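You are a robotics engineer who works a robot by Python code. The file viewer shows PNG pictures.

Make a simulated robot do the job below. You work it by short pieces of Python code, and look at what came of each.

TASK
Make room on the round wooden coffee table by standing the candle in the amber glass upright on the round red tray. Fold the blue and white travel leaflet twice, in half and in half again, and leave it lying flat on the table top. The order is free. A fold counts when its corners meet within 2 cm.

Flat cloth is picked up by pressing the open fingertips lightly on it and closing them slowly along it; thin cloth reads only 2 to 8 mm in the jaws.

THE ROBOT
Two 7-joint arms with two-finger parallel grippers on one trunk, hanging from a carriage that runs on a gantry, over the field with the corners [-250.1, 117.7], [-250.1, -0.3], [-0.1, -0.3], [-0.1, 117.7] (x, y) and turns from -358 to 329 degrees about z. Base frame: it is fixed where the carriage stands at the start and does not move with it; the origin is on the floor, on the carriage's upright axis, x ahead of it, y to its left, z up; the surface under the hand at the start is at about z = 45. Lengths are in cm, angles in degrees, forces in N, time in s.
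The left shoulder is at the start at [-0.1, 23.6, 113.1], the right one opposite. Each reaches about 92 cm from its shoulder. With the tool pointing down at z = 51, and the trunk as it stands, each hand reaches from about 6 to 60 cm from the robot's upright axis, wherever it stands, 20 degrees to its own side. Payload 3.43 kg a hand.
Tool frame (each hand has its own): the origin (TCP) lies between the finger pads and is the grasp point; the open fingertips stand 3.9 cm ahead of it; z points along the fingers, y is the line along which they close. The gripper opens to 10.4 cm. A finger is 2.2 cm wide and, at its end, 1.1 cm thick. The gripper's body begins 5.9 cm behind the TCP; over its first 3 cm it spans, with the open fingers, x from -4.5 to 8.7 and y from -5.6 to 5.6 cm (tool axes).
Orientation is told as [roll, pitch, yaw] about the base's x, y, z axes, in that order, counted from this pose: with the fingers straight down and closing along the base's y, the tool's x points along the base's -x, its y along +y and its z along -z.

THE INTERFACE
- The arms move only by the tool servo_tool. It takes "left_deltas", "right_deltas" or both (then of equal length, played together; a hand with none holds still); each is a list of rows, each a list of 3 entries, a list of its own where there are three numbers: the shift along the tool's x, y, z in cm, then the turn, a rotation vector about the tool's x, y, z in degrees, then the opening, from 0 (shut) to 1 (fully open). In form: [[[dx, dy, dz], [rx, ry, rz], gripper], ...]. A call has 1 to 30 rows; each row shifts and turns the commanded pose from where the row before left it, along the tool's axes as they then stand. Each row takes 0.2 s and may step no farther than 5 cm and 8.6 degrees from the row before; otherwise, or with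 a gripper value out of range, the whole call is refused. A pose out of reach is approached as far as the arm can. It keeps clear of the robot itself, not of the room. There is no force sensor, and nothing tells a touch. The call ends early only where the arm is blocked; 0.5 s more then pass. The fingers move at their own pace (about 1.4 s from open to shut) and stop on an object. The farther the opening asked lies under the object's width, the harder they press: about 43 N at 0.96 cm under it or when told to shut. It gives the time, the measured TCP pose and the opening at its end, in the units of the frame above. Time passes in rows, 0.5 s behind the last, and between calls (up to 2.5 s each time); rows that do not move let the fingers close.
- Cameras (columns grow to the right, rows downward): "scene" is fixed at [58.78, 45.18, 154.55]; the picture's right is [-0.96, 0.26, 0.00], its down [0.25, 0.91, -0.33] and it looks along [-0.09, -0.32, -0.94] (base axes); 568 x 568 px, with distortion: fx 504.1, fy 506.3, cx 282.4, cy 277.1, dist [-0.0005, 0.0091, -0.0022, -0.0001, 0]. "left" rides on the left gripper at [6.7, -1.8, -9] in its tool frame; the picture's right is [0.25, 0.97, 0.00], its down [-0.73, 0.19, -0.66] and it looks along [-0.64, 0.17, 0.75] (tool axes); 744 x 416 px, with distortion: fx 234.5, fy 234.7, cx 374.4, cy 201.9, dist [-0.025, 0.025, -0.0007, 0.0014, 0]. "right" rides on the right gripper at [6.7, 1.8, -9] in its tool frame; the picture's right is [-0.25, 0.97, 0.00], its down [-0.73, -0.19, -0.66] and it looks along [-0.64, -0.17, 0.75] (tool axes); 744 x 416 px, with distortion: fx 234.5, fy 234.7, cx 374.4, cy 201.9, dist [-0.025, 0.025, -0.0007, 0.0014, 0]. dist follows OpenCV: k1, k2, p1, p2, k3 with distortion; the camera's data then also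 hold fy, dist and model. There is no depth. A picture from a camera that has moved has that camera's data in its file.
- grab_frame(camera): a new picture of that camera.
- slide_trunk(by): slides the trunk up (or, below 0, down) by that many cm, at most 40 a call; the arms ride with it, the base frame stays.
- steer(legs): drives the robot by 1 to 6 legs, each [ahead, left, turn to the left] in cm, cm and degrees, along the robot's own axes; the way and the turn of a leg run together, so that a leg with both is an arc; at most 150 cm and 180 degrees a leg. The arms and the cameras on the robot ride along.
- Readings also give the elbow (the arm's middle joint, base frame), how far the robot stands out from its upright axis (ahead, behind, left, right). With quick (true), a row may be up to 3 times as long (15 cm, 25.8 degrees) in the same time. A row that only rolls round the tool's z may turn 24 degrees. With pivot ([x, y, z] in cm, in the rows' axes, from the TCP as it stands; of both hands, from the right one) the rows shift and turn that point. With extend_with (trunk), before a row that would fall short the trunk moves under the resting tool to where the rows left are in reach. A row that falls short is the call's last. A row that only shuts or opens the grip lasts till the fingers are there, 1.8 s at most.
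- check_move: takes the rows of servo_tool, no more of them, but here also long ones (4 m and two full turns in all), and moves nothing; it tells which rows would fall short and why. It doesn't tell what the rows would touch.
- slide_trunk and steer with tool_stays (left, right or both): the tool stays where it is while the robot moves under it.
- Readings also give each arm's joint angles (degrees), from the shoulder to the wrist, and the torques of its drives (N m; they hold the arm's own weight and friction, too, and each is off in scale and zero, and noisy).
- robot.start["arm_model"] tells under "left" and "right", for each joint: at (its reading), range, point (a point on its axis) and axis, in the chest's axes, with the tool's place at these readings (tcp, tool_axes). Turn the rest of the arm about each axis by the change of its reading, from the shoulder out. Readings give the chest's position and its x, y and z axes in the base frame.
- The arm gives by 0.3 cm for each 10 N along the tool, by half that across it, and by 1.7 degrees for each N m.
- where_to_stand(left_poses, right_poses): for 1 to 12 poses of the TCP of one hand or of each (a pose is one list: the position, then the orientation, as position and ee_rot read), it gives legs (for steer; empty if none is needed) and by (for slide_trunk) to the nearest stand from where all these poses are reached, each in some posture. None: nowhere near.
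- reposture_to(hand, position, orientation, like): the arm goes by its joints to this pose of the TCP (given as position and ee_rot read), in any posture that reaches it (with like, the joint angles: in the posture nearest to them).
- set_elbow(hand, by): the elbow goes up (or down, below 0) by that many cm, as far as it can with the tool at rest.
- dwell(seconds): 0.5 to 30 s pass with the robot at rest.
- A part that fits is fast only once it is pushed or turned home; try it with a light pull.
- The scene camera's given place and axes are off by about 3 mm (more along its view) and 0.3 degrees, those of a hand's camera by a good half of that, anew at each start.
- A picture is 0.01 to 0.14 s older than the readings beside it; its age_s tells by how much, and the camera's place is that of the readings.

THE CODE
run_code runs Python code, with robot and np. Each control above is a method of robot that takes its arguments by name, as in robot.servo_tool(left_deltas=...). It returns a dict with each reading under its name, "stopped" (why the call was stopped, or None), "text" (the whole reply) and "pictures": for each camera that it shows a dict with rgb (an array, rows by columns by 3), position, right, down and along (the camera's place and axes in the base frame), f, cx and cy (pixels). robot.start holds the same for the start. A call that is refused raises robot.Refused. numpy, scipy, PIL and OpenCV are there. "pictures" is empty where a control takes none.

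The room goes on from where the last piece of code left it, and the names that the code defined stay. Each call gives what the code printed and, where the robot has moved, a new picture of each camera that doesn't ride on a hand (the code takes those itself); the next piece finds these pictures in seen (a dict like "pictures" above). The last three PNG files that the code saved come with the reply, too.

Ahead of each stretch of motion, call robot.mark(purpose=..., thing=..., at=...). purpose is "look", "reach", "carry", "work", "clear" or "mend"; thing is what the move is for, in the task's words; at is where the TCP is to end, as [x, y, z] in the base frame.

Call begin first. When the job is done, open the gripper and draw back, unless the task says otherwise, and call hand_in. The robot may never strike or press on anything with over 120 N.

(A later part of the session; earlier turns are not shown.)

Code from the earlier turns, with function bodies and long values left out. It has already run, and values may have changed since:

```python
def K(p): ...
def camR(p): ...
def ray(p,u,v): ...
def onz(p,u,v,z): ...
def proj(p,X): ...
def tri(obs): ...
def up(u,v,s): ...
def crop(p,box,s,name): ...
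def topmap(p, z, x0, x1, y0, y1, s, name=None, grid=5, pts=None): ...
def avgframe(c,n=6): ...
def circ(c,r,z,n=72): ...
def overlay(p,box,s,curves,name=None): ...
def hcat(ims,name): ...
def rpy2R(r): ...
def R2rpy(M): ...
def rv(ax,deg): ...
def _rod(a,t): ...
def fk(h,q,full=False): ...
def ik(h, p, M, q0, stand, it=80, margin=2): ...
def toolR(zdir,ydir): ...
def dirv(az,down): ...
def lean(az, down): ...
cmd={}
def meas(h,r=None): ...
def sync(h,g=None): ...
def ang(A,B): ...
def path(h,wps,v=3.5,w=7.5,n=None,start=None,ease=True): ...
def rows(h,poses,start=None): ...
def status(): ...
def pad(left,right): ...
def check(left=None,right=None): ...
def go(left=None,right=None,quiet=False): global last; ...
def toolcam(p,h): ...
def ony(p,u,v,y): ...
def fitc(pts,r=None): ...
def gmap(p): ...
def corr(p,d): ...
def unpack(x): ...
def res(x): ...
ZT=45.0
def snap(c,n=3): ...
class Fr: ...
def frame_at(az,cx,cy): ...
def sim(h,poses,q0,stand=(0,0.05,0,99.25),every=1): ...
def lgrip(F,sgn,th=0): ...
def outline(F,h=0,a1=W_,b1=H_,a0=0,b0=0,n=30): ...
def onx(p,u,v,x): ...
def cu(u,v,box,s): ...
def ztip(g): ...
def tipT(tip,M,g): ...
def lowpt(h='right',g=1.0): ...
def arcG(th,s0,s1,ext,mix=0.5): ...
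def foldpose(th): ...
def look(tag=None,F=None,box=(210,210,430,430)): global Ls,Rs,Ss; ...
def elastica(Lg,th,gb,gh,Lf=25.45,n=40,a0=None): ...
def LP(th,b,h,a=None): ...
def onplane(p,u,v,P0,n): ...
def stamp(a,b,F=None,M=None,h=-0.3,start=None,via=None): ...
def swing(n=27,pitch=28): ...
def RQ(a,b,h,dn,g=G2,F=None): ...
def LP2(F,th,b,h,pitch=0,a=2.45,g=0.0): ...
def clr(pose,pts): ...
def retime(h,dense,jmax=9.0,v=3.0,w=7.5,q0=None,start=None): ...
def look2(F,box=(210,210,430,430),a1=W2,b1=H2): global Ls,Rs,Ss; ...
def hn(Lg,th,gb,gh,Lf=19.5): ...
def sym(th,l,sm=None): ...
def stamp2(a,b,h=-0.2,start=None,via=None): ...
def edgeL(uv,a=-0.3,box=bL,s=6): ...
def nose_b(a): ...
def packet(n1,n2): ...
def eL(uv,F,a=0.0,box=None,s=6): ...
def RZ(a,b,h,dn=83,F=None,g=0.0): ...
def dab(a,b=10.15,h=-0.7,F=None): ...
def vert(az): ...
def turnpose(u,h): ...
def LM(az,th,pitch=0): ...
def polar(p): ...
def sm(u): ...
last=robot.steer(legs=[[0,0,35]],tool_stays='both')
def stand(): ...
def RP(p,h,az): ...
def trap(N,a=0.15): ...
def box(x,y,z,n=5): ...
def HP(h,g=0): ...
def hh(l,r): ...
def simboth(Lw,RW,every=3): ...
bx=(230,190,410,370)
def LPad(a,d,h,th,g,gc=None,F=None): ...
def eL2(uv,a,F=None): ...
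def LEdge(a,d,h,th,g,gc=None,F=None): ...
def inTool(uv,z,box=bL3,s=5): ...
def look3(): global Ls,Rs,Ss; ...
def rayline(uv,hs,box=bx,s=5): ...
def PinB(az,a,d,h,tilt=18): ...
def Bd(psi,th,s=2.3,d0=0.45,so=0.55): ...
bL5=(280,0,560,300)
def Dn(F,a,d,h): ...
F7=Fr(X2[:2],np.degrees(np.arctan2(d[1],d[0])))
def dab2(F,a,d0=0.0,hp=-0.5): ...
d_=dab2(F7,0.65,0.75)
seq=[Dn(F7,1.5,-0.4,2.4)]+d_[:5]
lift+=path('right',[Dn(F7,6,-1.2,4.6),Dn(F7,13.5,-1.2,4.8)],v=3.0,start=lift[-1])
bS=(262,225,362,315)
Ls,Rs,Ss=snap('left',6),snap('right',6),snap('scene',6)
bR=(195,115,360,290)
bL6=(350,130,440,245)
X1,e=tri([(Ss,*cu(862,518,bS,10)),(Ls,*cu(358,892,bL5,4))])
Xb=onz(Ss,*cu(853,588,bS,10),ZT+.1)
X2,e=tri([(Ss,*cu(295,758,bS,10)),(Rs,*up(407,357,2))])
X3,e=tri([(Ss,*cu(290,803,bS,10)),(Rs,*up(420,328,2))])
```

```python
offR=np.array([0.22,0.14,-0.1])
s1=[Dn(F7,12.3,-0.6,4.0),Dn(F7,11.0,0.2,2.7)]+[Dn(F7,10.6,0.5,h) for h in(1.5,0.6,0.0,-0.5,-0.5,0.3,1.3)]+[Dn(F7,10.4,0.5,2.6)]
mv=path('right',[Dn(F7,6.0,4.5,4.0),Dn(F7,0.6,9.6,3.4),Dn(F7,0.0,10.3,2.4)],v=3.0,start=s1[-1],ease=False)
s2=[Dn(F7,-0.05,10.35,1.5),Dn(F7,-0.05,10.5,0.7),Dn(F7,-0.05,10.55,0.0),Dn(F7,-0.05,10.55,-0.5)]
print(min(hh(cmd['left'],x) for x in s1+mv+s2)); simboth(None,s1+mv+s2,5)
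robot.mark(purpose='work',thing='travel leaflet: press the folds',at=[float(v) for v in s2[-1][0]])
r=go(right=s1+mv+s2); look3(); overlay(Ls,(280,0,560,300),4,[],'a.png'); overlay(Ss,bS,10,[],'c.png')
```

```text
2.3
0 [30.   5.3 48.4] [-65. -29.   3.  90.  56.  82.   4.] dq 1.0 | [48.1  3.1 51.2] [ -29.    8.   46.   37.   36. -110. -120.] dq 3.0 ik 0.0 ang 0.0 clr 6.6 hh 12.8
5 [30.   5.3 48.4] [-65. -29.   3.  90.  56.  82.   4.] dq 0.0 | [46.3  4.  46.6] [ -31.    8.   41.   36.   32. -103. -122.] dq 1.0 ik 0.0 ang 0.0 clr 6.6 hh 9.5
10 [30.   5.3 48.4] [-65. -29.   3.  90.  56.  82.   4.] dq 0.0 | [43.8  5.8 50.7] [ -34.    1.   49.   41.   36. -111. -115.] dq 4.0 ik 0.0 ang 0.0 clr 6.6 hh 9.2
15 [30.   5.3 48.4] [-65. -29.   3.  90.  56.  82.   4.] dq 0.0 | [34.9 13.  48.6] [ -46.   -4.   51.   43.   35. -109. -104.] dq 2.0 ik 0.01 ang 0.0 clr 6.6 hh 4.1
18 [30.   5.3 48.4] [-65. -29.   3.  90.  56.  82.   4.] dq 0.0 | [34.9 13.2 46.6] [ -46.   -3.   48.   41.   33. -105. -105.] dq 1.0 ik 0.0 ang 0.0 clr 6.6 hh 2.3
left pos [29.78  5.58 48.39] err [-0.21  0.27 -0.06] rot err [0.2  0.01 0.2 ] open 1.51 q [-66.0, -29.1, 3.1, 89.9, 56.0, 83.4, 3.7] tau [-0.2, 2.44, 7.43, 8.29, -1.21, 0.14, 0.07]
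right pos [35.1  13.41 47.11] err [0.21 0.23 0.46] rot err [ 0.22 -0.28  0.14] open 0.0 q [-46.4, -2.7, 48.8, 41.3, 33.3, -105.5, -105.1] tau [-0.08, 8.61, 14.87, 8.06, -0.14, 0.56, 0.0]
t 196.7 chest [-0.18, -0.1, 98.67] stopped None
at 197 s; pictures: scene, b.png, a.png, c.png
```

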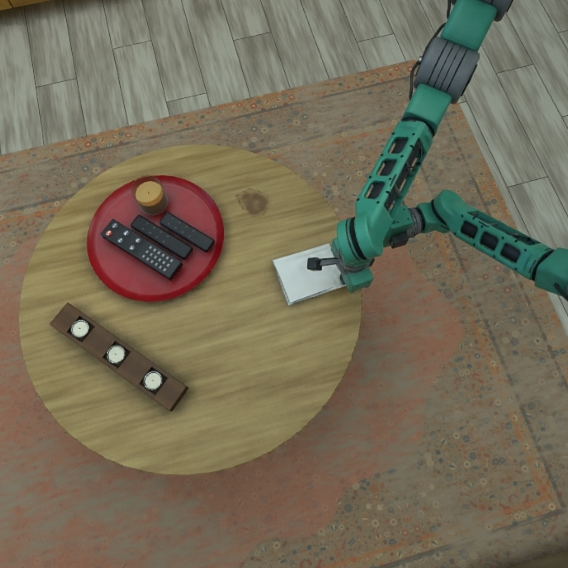

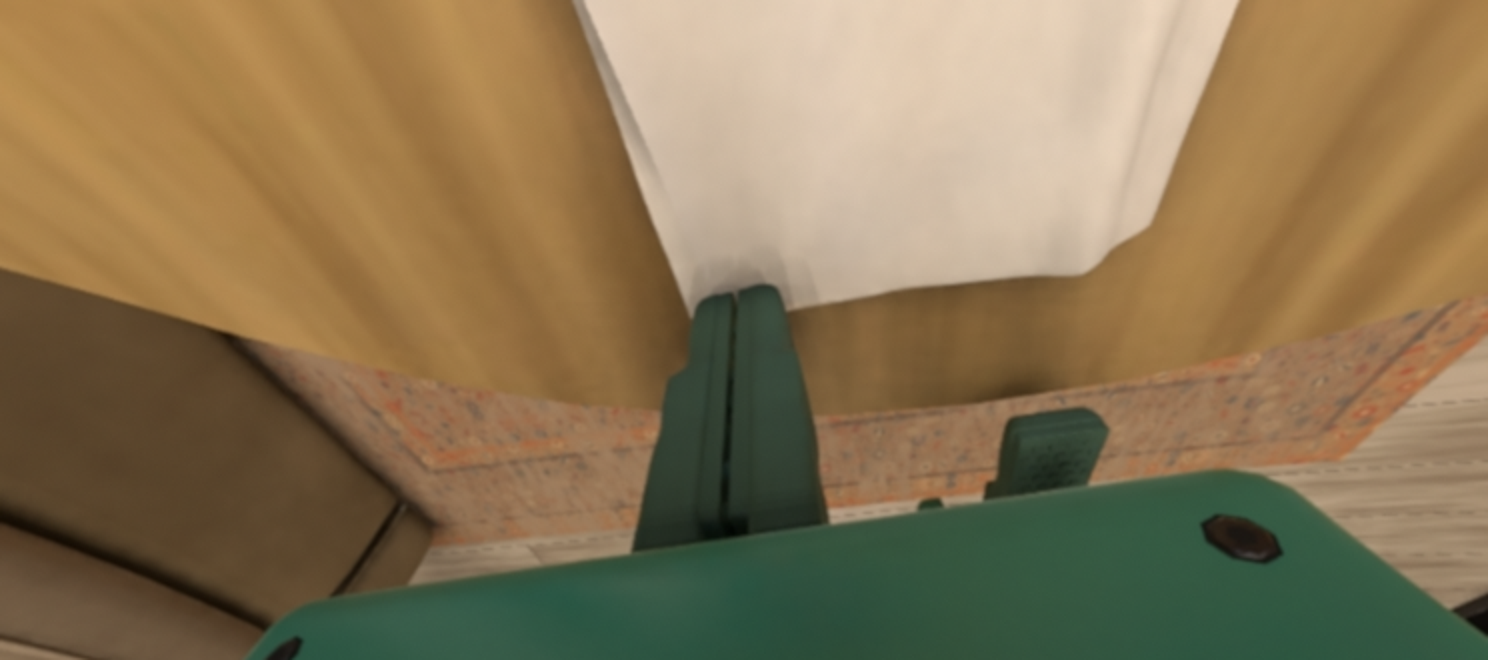

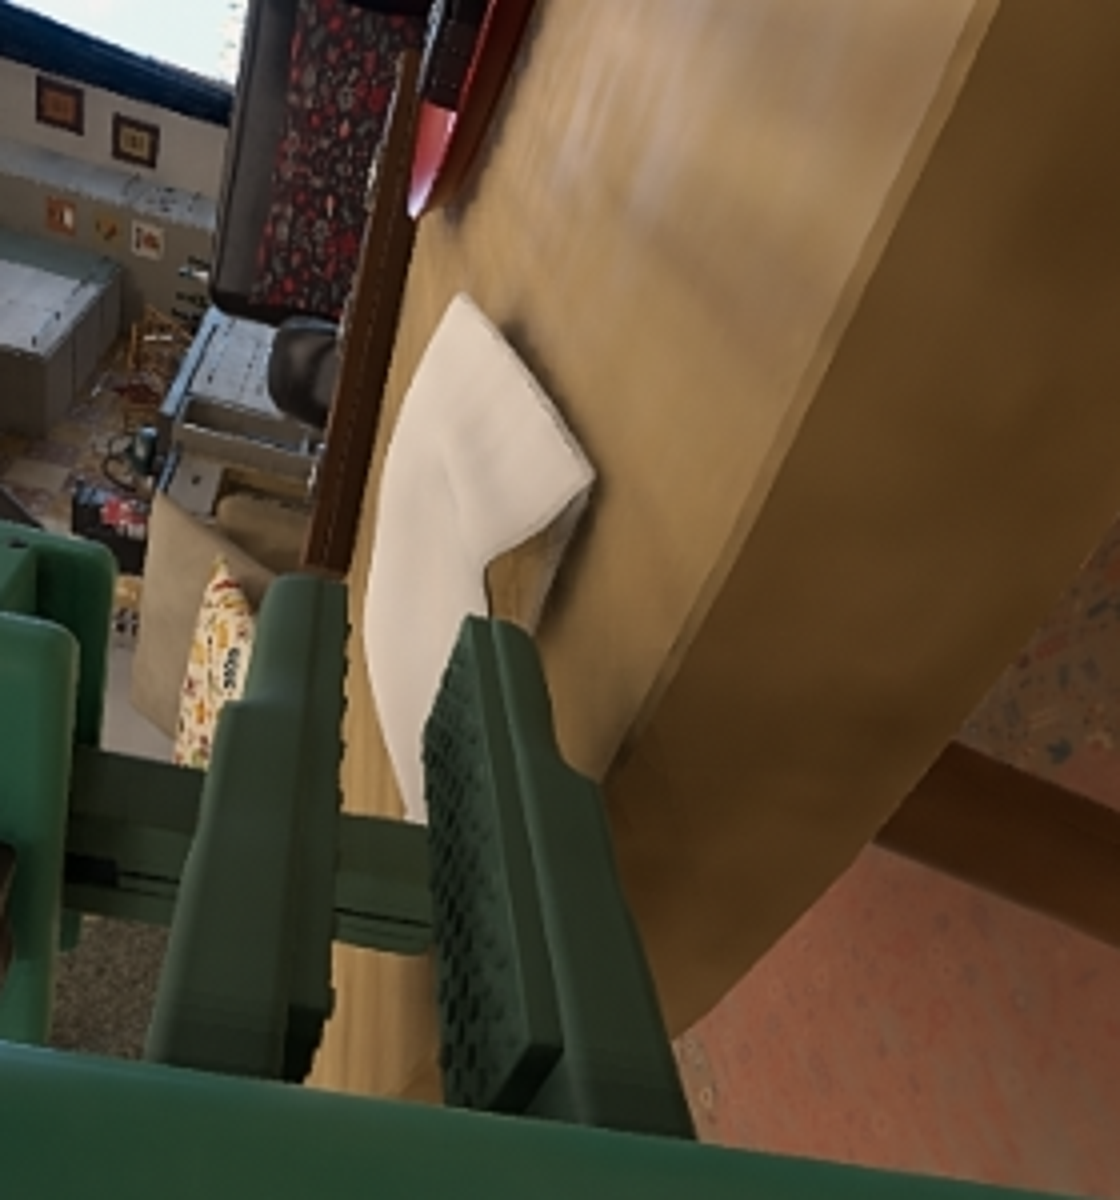

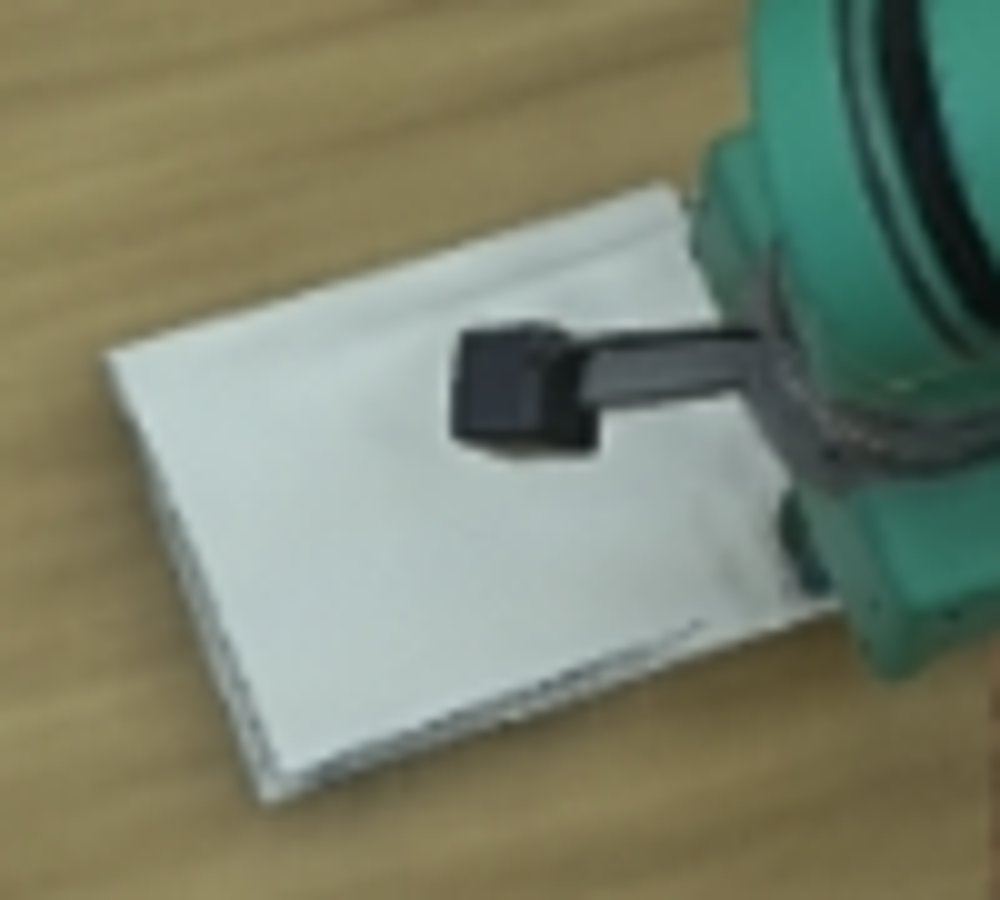

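```python
s3=[Dn(F7,-0.05,10.55,h) for h in(0.3,1.2,2.2)]+[Dn(F7,-0.1,9.5,2.7)]+[Dn(F7,-0.1,8.45,h) for h in(2.2,1.3,0.5,0.0,-0.5,-0.5,0.3,1.2,2.3)]+[Dn(F7,-0.1,7.8,3.4),Dn(F7,-0.1,6.5,4.0)]
print(min(hh(cmd['left'],x) for x in s3))
robot.mark(purpose='work',thing='travel leaflet: press the first fold',at=[float(v) for v in s3[8][0]])
r=go(right=s3); look3(); overlay(Ls,(280,0,560,300),4,[],'a.png'); overlay(Ss,bS,10,[],'c.png')
```

```text
2.2
left pos [29.78  5.57 48.38] err [-0.21  0.26 -0.07] rot err [0.2  0.01 0.2 ] open 1.51 q [-66.0, -29.2, 3.2, 89.9, 56.0, 83.3, 3.7] tau [-0.56, 2.59, 7.51, 8.49, -1.17, 0.27, -0.04]
right pos [35.35  9.14 51.04] err [ 0.17  0.   -0.11] rot err [ 0.21 -0.08  0.14] open 0.0 q [-42.6, -13.0, 57.7, 48.9, 37.9, -114.4, -104.5] tau [-0.19, 11.64, 20.54, 12.54, -0.03, -0.07, -0.05]
t 200.1 chest [-0.18, -0.08, 98.64] stopped None
at 200 s; pictures: scene, b.png, a.png, c.png
```

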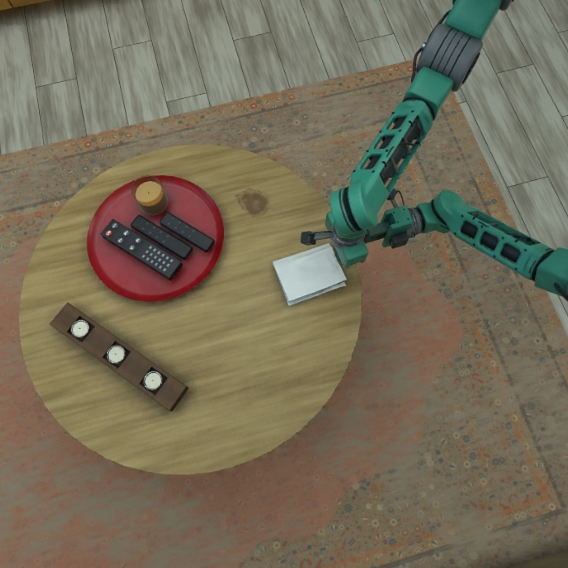

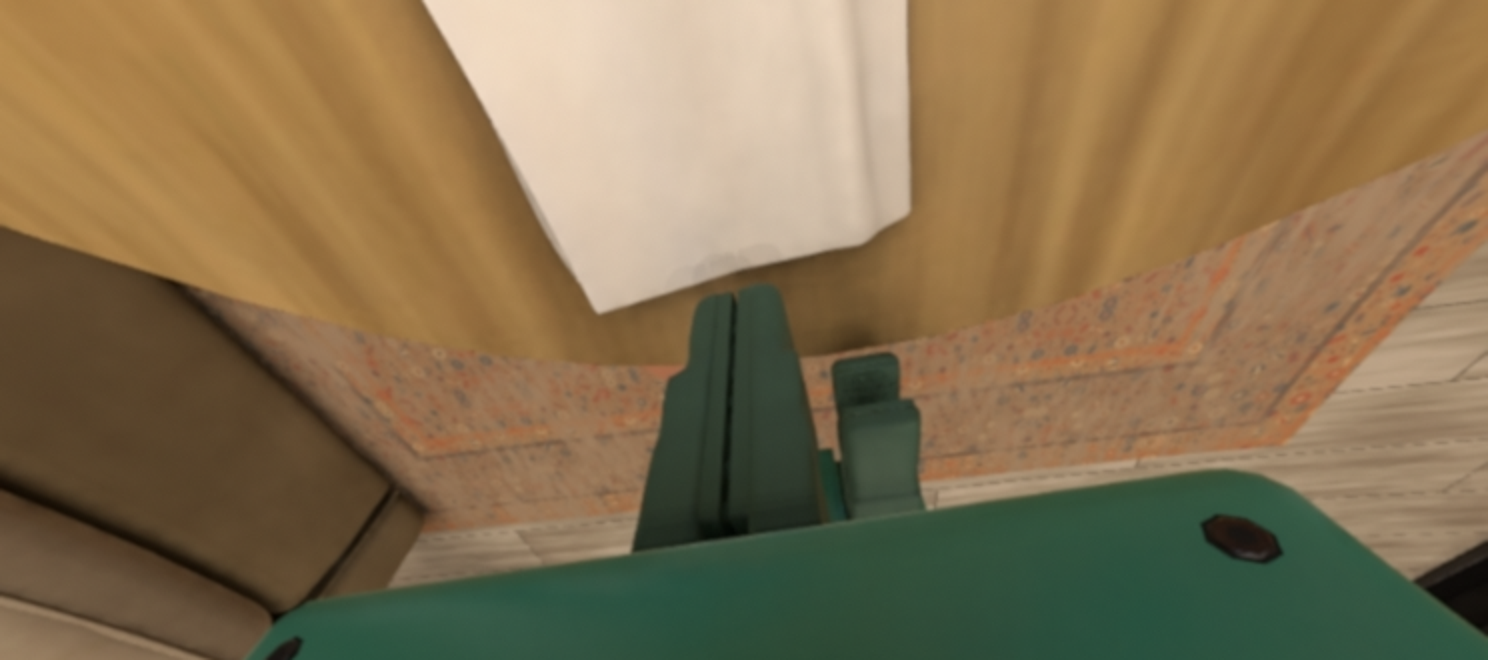

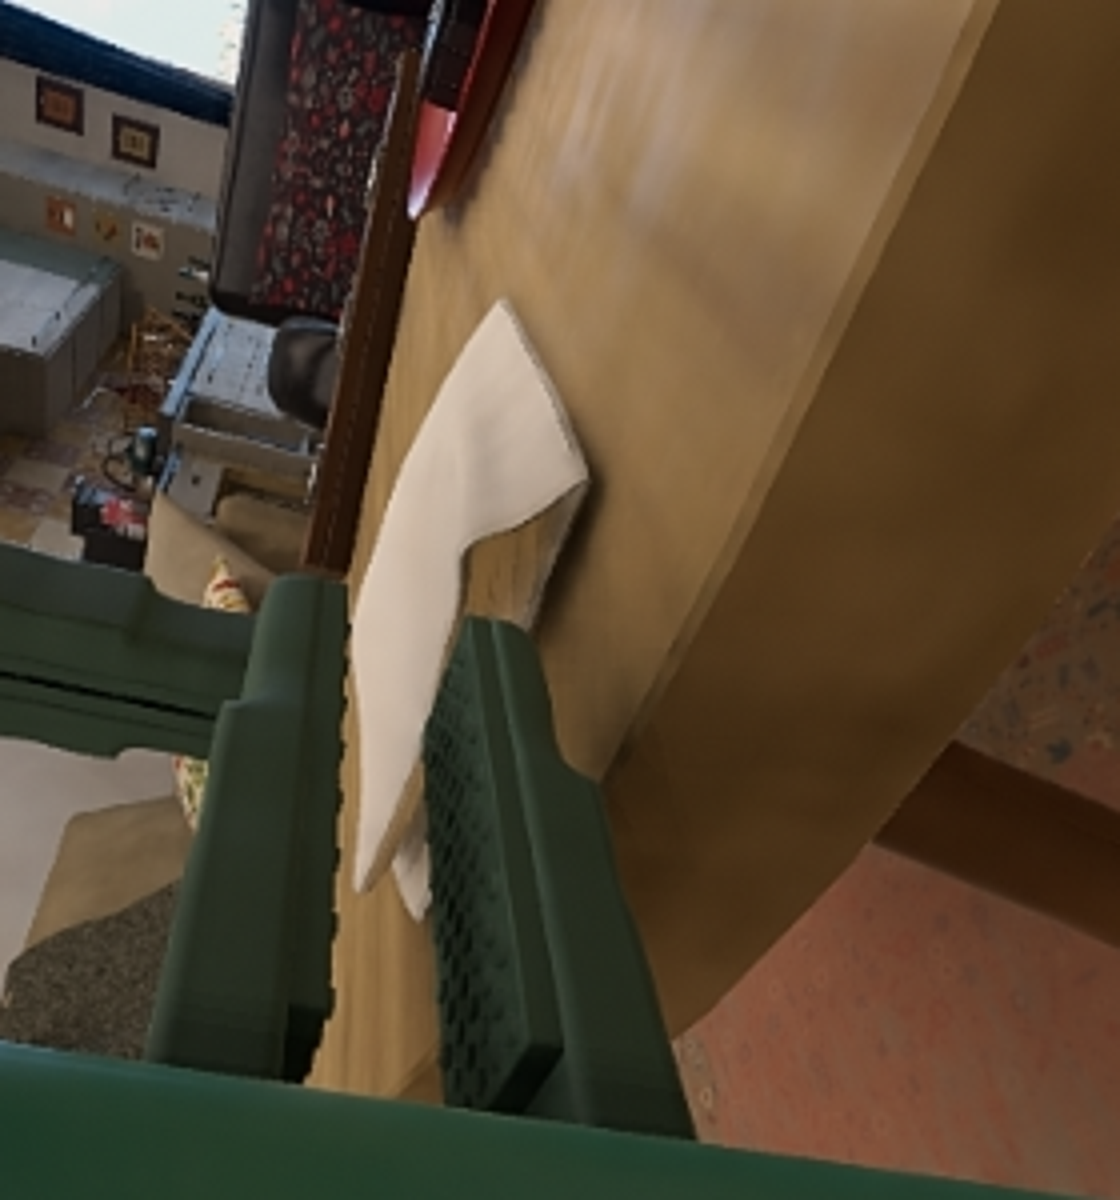

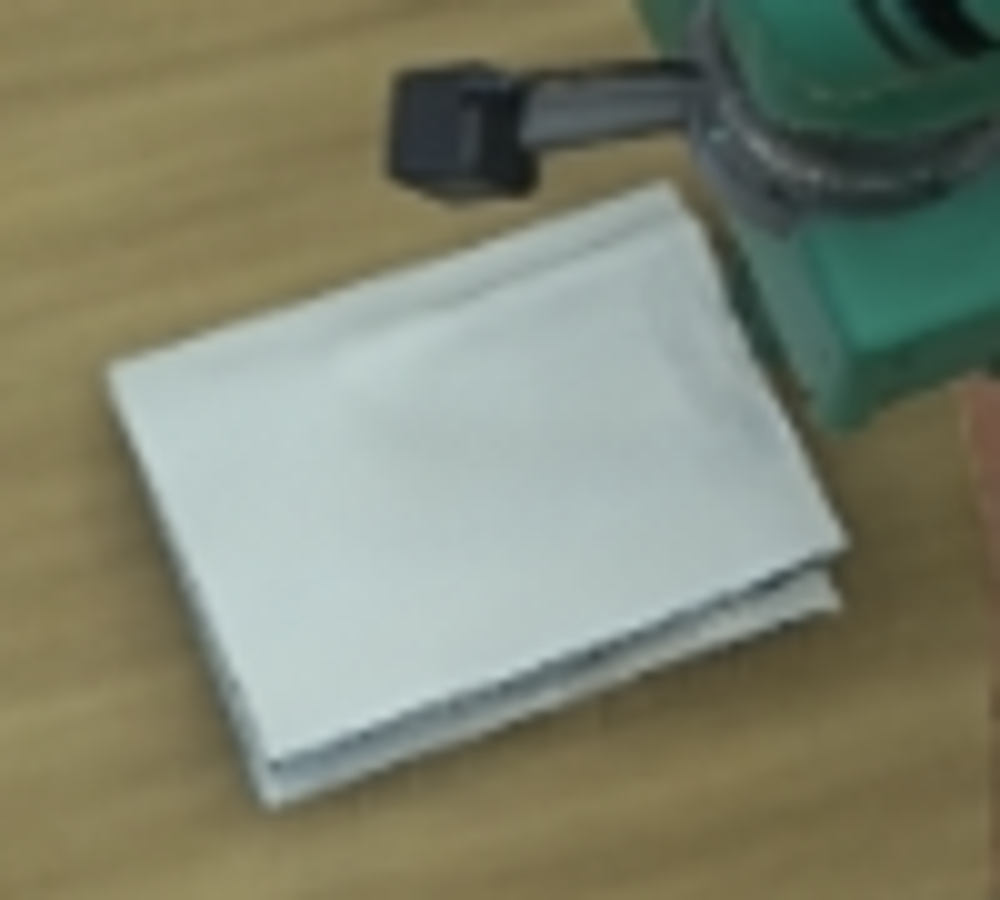

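```python
Ls,Rs,Ss=snap('left',8),snap('right',8),snap('scene',8)
X1,e=tri([(Ss,*cu(850,546,bS,10)),(Ls,*cu(360,892,bL5,4)),(Rs,*up(599,314,2))]); print('flap spine corner',F7.loc(X1),e)
Xb,e=tri([(Ss,*cu(841,609,bS,10)),(Ls,*cu(420,922,bL5,4))]); print('bottom spine corner',F7.loc(Xb),e,'dist',np.linalg.norm(X1-Xb))
X2,e=tri([(Ss,*cu(272,765,bS,10)),(Ls,*cu(352,660,bL5,4))]); print('flap outer',F7.loc(X2),e)
X3=onz(Ss,*cu(271,812,bS,10),ZT+.1); print('bottom',F7.loc(X3),np.linalg.norm(X2-X3))
print('apex far',F7.loc(onz(Ss,*cu(106,370,bS,10),ZT+.2)),'apex spine',F7.loc(onz(Rs,*up(910,212,2),ZT+.25)),eL((588,478),F7,0.0,bL5,4),'ridge',eL((464,550),F7,0.0,bL5,4))
overlay(Ls,(355,150,400,240),13,[X2[None],X1[None],Xb[None]],'a.png'); overlay(Ss,(280,270,355,312),14,[],'c.png')
```

```text
flap spine corner [ 0.17 11.29  1.72] [0.08, 0.09, 0.13]
bottom spine corner [ 0.43 12.17  0.07] [0.06, 0.06] dist 1.895214324451448
flap outer [13.85 12.21  1.88] [0.73, 0.73]
bottom [14.4  12.09  0.1 ] 1.8676611606418374
apex far [14.29  0.85  0.2 ] apex spine [0.47 1.02 0.25] [0.   1.14 0.32] ridge [-0.    2.85  1.95]
at 200 s; pictures: a.png, c.png
```

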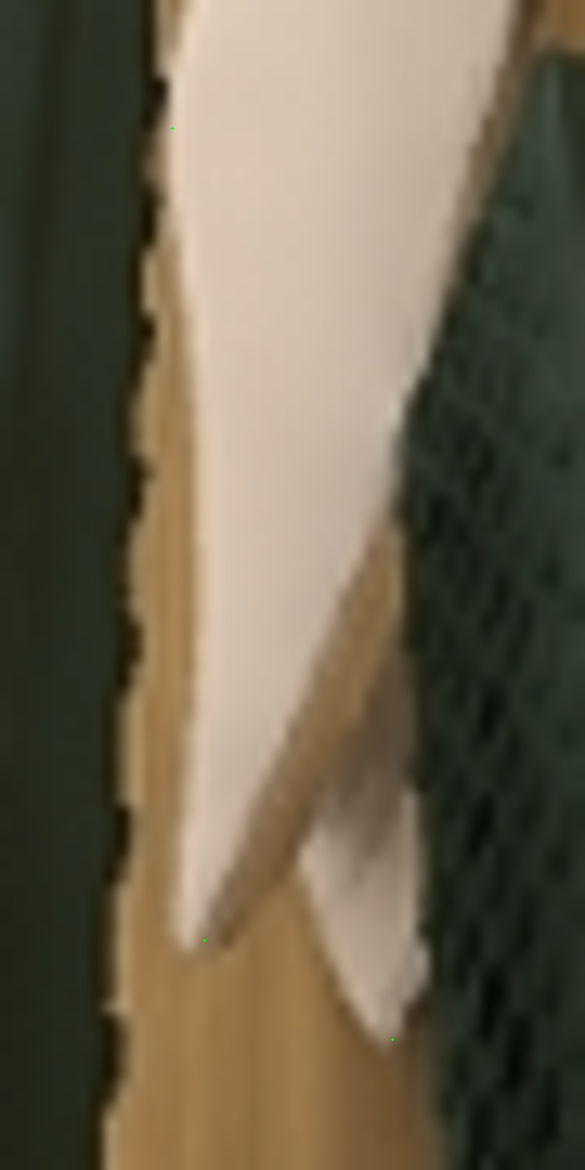

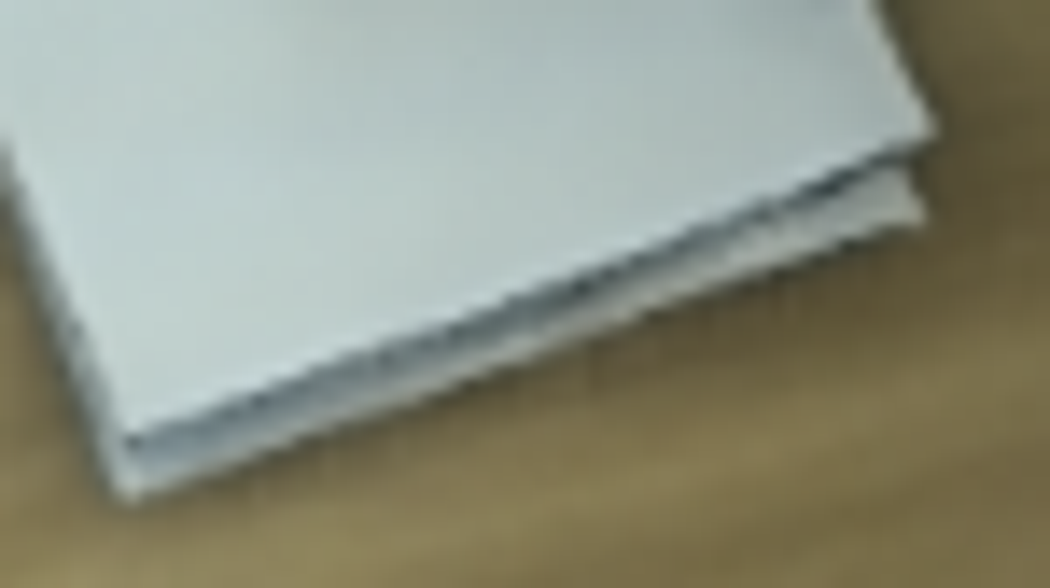

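```python
Fp=Fr(F7.P(0.35,1.05,0)[:2],F7.az-0.8); F8=frame_at(2,39.45,-3.5); print(F8.P(0,0,0),F8.P(0,-11,0))
offR=np.array([0.2,0.1,-0.08]); offL=np.array([-0.3,0.25,-0.08])
def LPm(a,d,h,be,g,gc=None,pitch=0):
    M=LM(F8.az,-be,pitch); return [F8.P(a,-d,h)-5.2*g*M[:,1]-offL,M,g if gc is None else gc]
def RP2(p,h,az): M=vert(az); return [np.array([p[0],p[1],ZT+h])-2.05*M[:,2]-offR,M,0.0]
pin0=Fp.P(1.5,-0.05,0); pin1=F8.P(12.45,0.05,0); a0=Fp.az+180; rot=(F8.az+180-Fp.az)-360; print(rot)
down=path('right',[RP2(Fp.P(1.0,2.0,0),4.0,a0),RP2(Fp.P(1.5,-0.35,0),2.2,a0),RP2(Fp.P(1.5,-0.3,0),1.1,a0)],v=2.5)+[RP2(Fp.P(1.5,-0.1,0),0.35,a0),RP2(pin0,-0.1,a0),RP2(pin0,-0.4,a0)]
turn=[RP2(pin0+(pin1-pin0)*u,-0.4,a0+rot*u) for u in trap(27,0.12)]
Lw=path('left',[LPm(-5.3,5.0,1.6,3,0.3)],n=12)
simboth(Lw,down+turn,3); print(len(down),len(turn))
```

```text
[30.35  8.92 45.  ] [30.74 -2.07 45.  ]
-181.95694560420844
0 [29.9  5.3 48.4] [-65. -29.   3.  90.  56.  82.   4.] dq 1.0 | [35.8  8.1 51.1] [ -41.  -14.   58.   49.   38. -115. -105.] dq 1.0 ik 0.01 ang 0.2 clr 6.7 hh 2.7
3 [28.7  4.8 48.4] [-69. -29.   3.  90.  56.  87.   3.] dq 2.0 | [37.6  3.5 49.3] [ -36.  -16.   57.   52.   37. -112. -111.] dq 3.0 ik 0.01 ang 0.3 clr 7.9 hh 4.9
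6 [27.3  4.3 48.3] [-73. -29.   3.  89.  56.  91.   2.] dq 2.0 | [37.6  3.8 47. ] [ -36.  -14.   53.   50.   35. -108. -113.] dq 1.0 ik 0.01 ang 0.3 clr 9.3 hh 3.8
9 [26.   3.7 48.3] [-77. -28.   3.  89.  56.  96.   0.] dq 2.0 | [37.7  4.  46.7] [ -36.  -14.   53.   49.   34. -108. -109.] dq 3.0 ik 0.01 ang 3.5 clr 10.6 hh 4.9
12 [25.5  3.6 48.2] [-78. -28.   3.  89.  56.  97.  -0.] dq 0.0 | [38.3  4.6 46.7] [ -36.  -12.   54.   46.   34. -106.  -88.] dq 8.0 ik 0.01 ang 7.7 clr 11.1 hh 4.4
15 [25.5  3.6 48.2] [-78. -28.   3.  89.  56.  97.  -0.] dq 0.0 | [38.9  5.3 46.7] [ -36.  -10.   55.   42.   33. -105.  -65.] dq 8.0 ik 0.01 ang 7.7 clr 11.1 hh 4.0
18 [25.5  3.6 48.2] [-78. -28.   3.  89.  56.  97.  -0.] dq 0.0 | [39.6  6.  46.7] [ -37.   -8.   55.   39.   33. -104.  -43.] dq 8.0 ik 0.01 ang 7.7 clr 11.1 hh 5.7
21 [25.5  3.6 48.2] [-78. -28.   3.  89.  56.  97.  -0.] dq 0.0 | [40.2  6.7 46.7] [ -37.   -6.   56.   35.   32. -103.  -20.] dq 8.0 ik 0.01 ang 7.7 clr 11.1 hh 6.5
24 [25.5  3.6 48.2] [-78. -28.   3.  89.  56.  97.  -0.] dq 0.0 | [40.8  7.4 46.7] [ -37.   -3.   56.   31.   31. -101.    2.] dq 8.0 ik 0.01 ang 7.7 clr 11.1 hh 4.4
27 [25.5  3.6 48.2] [-78. -28.   3.  89.  56.  97.  -0.] dq 0.0 | [41.5  8.1 46.7] [ -37.   -0.   56.   27.   31. -100.   25.] dq 7.0 ik 0.01 ang 7.7 clr 11.1 hh 3.8
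30 [25.5  3.6 48.2] [-78. -28.   3.  89.  56.  97.  -0.] dq 0.0 | [42.1  8.8 46.7] [-37.   3.  56.  24.  30. -98.  47.] dq 7.0 ik 0.01 ang 7.7 clr 11.1 hh 5.9
33 [25.5  3.6 48.2] [-78. -28.   3.  89.  56.  97.  -0.] dq 0.0 | [42.6  9.3 46.7] [-38.   5.  55.  21.  30. -97.  64.] dq 3.0 ik 0.0 ang 3.5 clr 11.1 hh 6.2
34 [25.5  3.6 48.2] [-78. -28.   3.  89.  56.  97.  -0.] dq 0.0 | [42.6  9.3 46.7] [-38.   5.  55.  21.  30. -97.  65.] dq 1.0 ik 0.0 ang 1.2 clr 11.1 hh 6.1
8 27
at 200 s; pictures: none, as the robot has not moved
```

```python
Lw=path('left',[LPm(-5.2,5.0,1.6,3,0.22)],n=12)
rc=check(Lw,down+turn[:22])
if 'every row' in rc['text']:
    robot.mark(purpose='mend',thing='travel leaflet: press it to turn its open leaves to the rim',at=[float(v) for v in down[-1][0]])
    r=go(left=Lw[:len(down)],right=down,quiet=True)
    if not r['stopped']:
        robot.mark(purpose='mend',thing='travel leaflet: turn its open leaves to the rim',at=[float(v) for v in turn[-1][0]])
        r=go(left=Lw[len(down):],right=turn)
    look3(); overlay(Ls,(280,0,560,300),4,[],'a.png'); overlay(Ss,bx,5,[outline(F8,0.2,14,0,0,-10.95)],'c.png')
```

```text
every row is in reach
left pos [25.45  3.74 47.72] err [-0.18  0.19 -0.1 ] rot err [-0.1 -0.  -0.1] open 2.21 q [-78.8, -28.2, 3.1, 88.3, 55.9, 98.1, 0.0] tau [-0.71, 1.85, 7.63, 8.36, -1.26, -0.02, 0.0]
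right pos [43.    9.37 47.15] err [0.41 0.06 0.42] rot err [-0.2  -0.01 -0.2 ] open 0.0 q [-37.5, 5.6, 55.4, 20.7, 30.0, -98.3, 65.6] tau [-0.98, 10.63, 15.39, 8.84, 0.43, 0.66, 0.06]
t 208.5 chest [0.04, -0.05, 98.4] stopped None
at 209 s; pictures: scene, b.png, a.png, c.png
```

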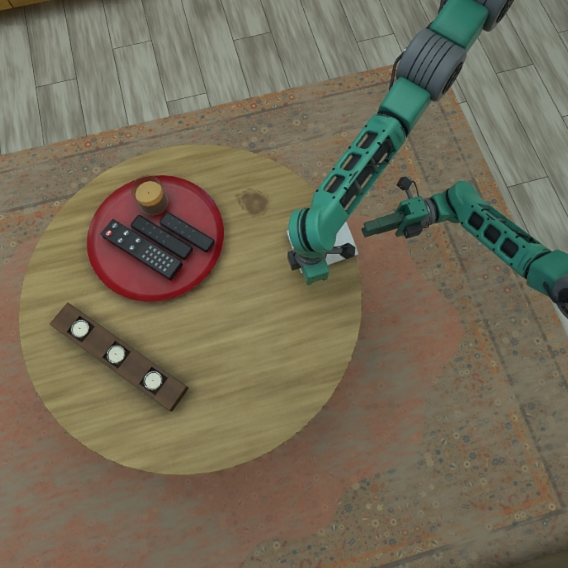

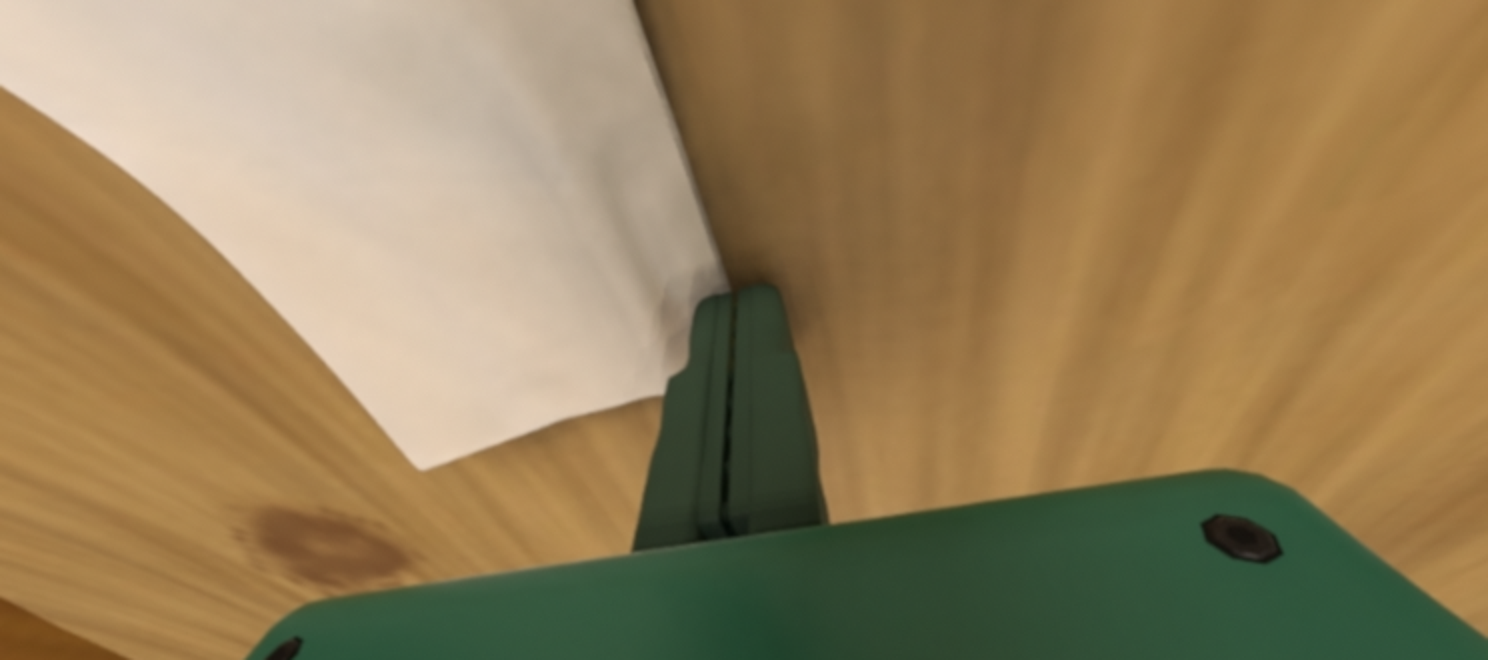

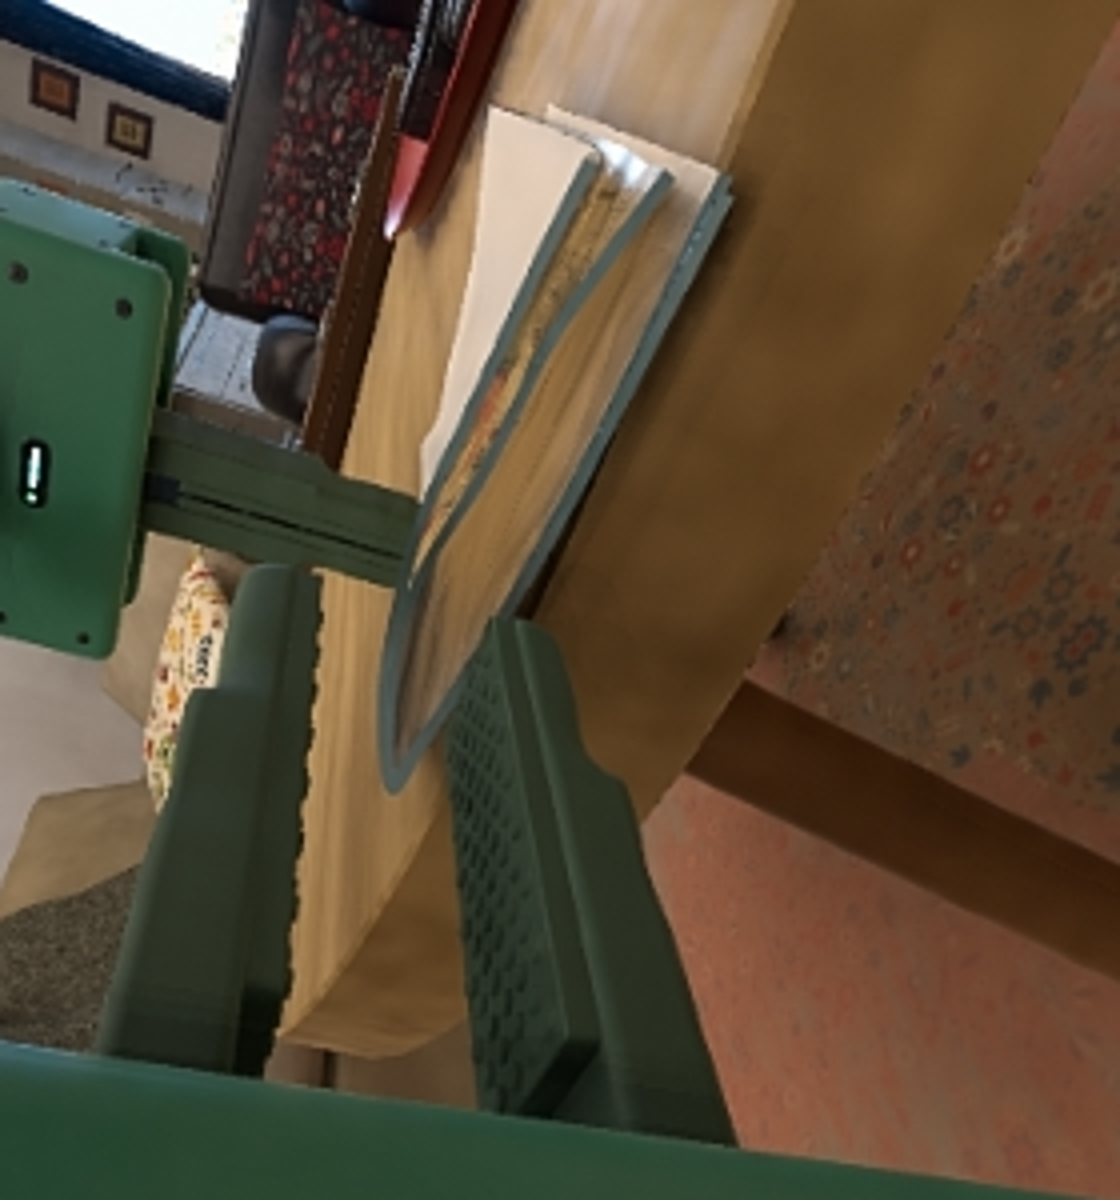

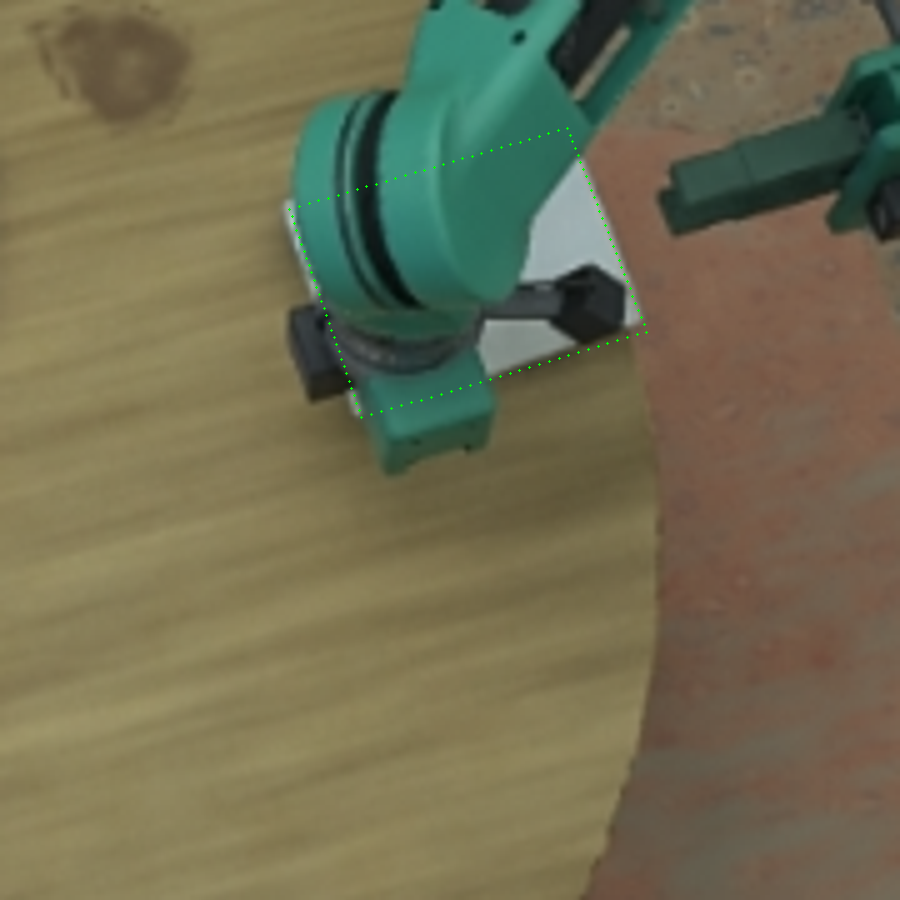

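```python
X,e=tri([(Ss,*cu(645,322,bx,5)),(Ls,*cu(395,793,bL5,4))]); print('apex leaves end',F8.loc(X),e); a_=0.25
for nm,uvs in [('outer flap',[(392,785),(384,700),(398,610),(430,505),(490,375),(545,255),(595,155)]),('inner flap underside',[(398,750),(402,660),(420,590),(470,500),(520,400),(560,330),(620,255),(672,178)]),('bottom top',[(410,750),(470,660),(520,580),(590,440),(660,290),(718,178)]),('bottom outer',[(733,198)])]:
    print(nm,[tuple(eL(uv,F8,a_,bL5,4)[1:].round(2)) for uv in uvs])
print('apex in R',F8.loc(onz(Rs,*up(633,3,2),ZT+.7)),F8.loc(onz(Rs,*up(728,280,2),ZT+.25)))
print(F8.loc(meas('left')[0]),F8.loc(meas('right')[0]))
```

```text
apex leaves end [ 0.09 -0.22  0.93] [0.01, 0.01]
outer flap [(np.float64(-0.26), np.float64(1.01)), (np.float64(-2.18), np.float64(1.79)), (np.float64(-4.05), np.float64(2.13)), (np.float64(-6.0), np.float64(2.23)), (np.float64(-8.14), np.float64(2.06)), (np.float64(-9.81), np.float64(1.92)), (np.float64(-11.04), np.float64(1.77))]
inner flap underside [(np.float64(-1.14), np.float64(1.17)), (np.float64(-3.11), np.float64(1.74)), (np.float64(-4.53), np.float64(1.89)), (np.float64(-6.27), np.float64(1.65)), (np.float64(-7.94), np.float64(1.49)), (np.float64(-9.01), np.float64(1.33)), (np.float64(-10.12), np.float64(0.94)), (np.float64(-11.11), np.float64(0.7))]
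bottom top [(np.float64(-1.21), np.float64(0.95)), (np.float64(-3.48), np.float64(0.57)), (np.float64(-5.22), np.float64(0.33)), (np.float64(-7.72), np.float64(0.23)), (np.float64(-9.9), np.float64(0.21)), (np.float64(-11.29), np.float64(0.13))]
bottom outer [(np.float64(-11.16), np.float64(-0.17))]
apex in R [ 5.73 -0.18  0.7 ] [11.24 -0.15  0.25]
[-5.08 -5.01  2.72] [12.66  0.01  2.15]
at 209 s; pictures: none, as the robot has not moved
```

```python
offL=meas('left')[0]-cmd['left'][0]; offL[0]=-0.3
app=path('left',[LPm(-2.85,5.2,1.6,-4,0.22)],v=1.0,w=4)
robot.mark(purpose='mend',thing='travel leaflet: take hold of the top flap at its open leaves',at=[float(v) for v in app[-1][0]])
r=go(left=app); Ls=snap('left'); p,M=meas('left'); g=last['left_opening']/10.4
tipc=np.array([p+M@[x,5.2*g+y,ztip(g)] for x in(-1.1,1.1) for y in(0,1.1)]); print([F8.loc(x) for x in tipc])
adv=tipc+F8.e1*(0.2-F8.loc(tipc.mean(0))[0])
bL7=(350,60,470,240); overlay(Ls,bL7,7,[tipc,adv],'a.png')
```

```text
left pos [27.83  3.59 47.56] err [-0.16  0.23 -0.28] rot err [ 0.   -0.1  -0.11] open 2.21 q [-73.0, -27.2, 3.5, 87.4, 56.0, 91.3, -4.1] tau [-0.84, 1.97, 7.64, 8.64, -1.16, 0.07, 0.08]
right pos [43.    9.38 47.15] err [0.41 0.07 0.42] rot err [-0.1 -0.1 -0.2] open 0.0 q [-37.5, 5.5, 55.5, 20.8, 29.9, -98.3, 65.6] tau [-0.6, 10.93, 15.2, 8.4, 0.56, 0.61, 0.03]
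t 209.9 chest [0.05, -0.05, 98.4] stopped None
[array([-0.26, -4.07,  1.54]), array([-0.26, -3.99,  0.44]), array([-0.26, -6.26,  1.39]), array([-0.26, -6.19,  0.29])]
at 210 s; pictures: scene, a.png
```

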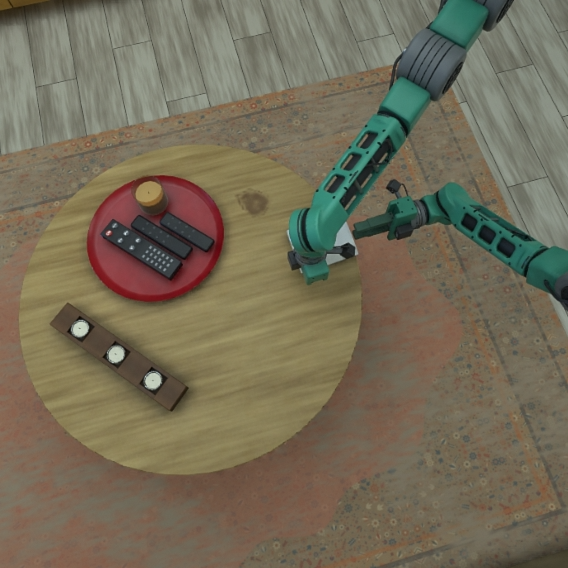

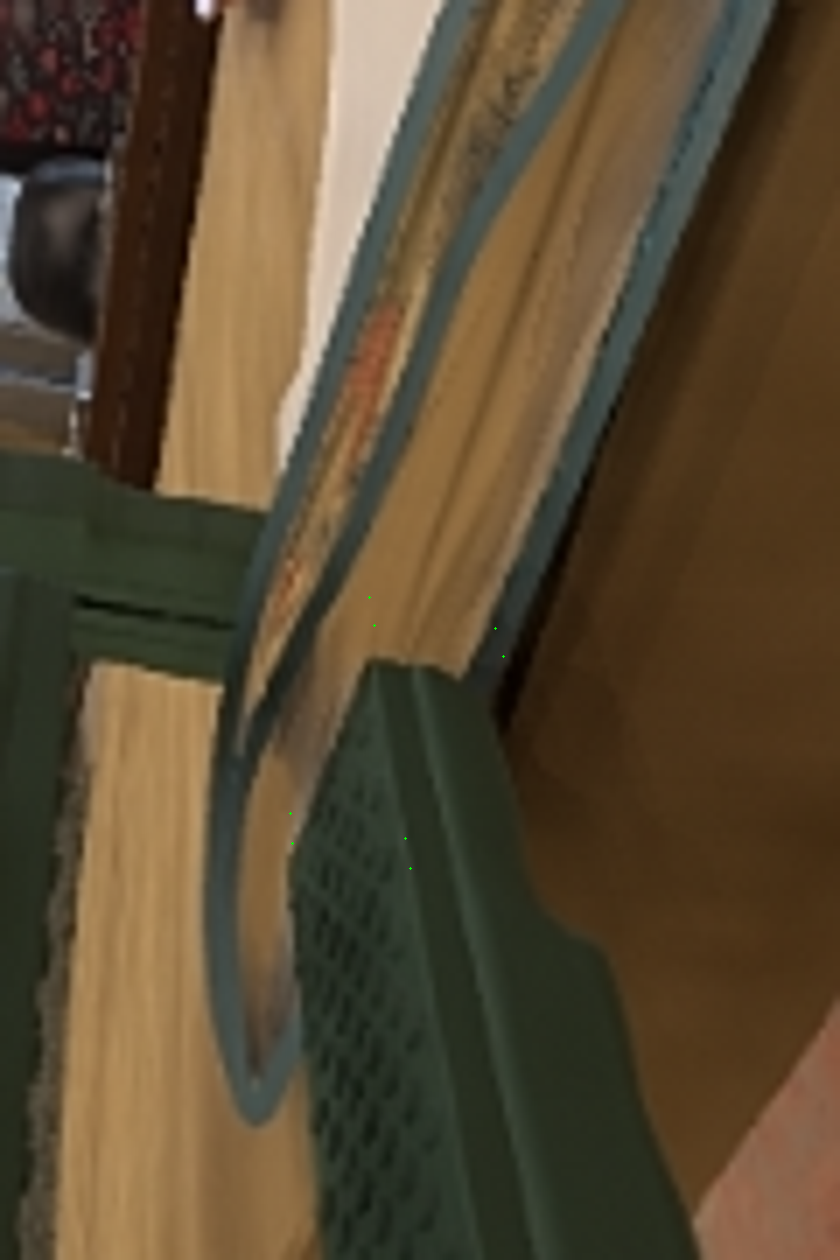

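```python
offL=np.array([-0.2,0.23,-0.25])
s=[LPm(-2.75,5.15,1.75,-4,0.22),LPm(-2.5,5.15,1.78,-4,0.22),LPm(-2.0,5.15,1.78,-4,0.22),LPm(-1.4,5.15,1.8,-4,0.22),LPm(-0.9,5.15,1.85,-3,0.22)]
r=go(left=s); Ls=snap('left'); p,M=meas('left'); print(F8.loc(p+M@[0,1.1,2.45])); overlay(Ls,bL7,7,[],'a.png')
```

```text
left pos [29.58  3.67 48.14] err [-0.25  0.22 -0.1 ] rot err [0.3  0.11 0.01] open 2.21 q [-68.3, -26.9, 3.9, 87.6, 56.5, 85.8, -1.5] tau [0.07, 3.0, 8.32, 8.62, -1.12, -0.02, 0.08]
right pos [43.    9.38 47.15] err [0.41 0.07 0.42] rot err [-0.  0.  0.] open 0.0 q [-37.5, 5.5, 55.5, 20.8, 29.9, -98.3, 65.6] tau [-0.88, 11.0, 15.87, 8.69, 0.62, 0.48, 0.09]
t 211.2 chest [0.05, -0.05, 98.4] stopped None
[ 1.49 -5.16  2.04]
at 211 s; pictures: scene, a.png
```

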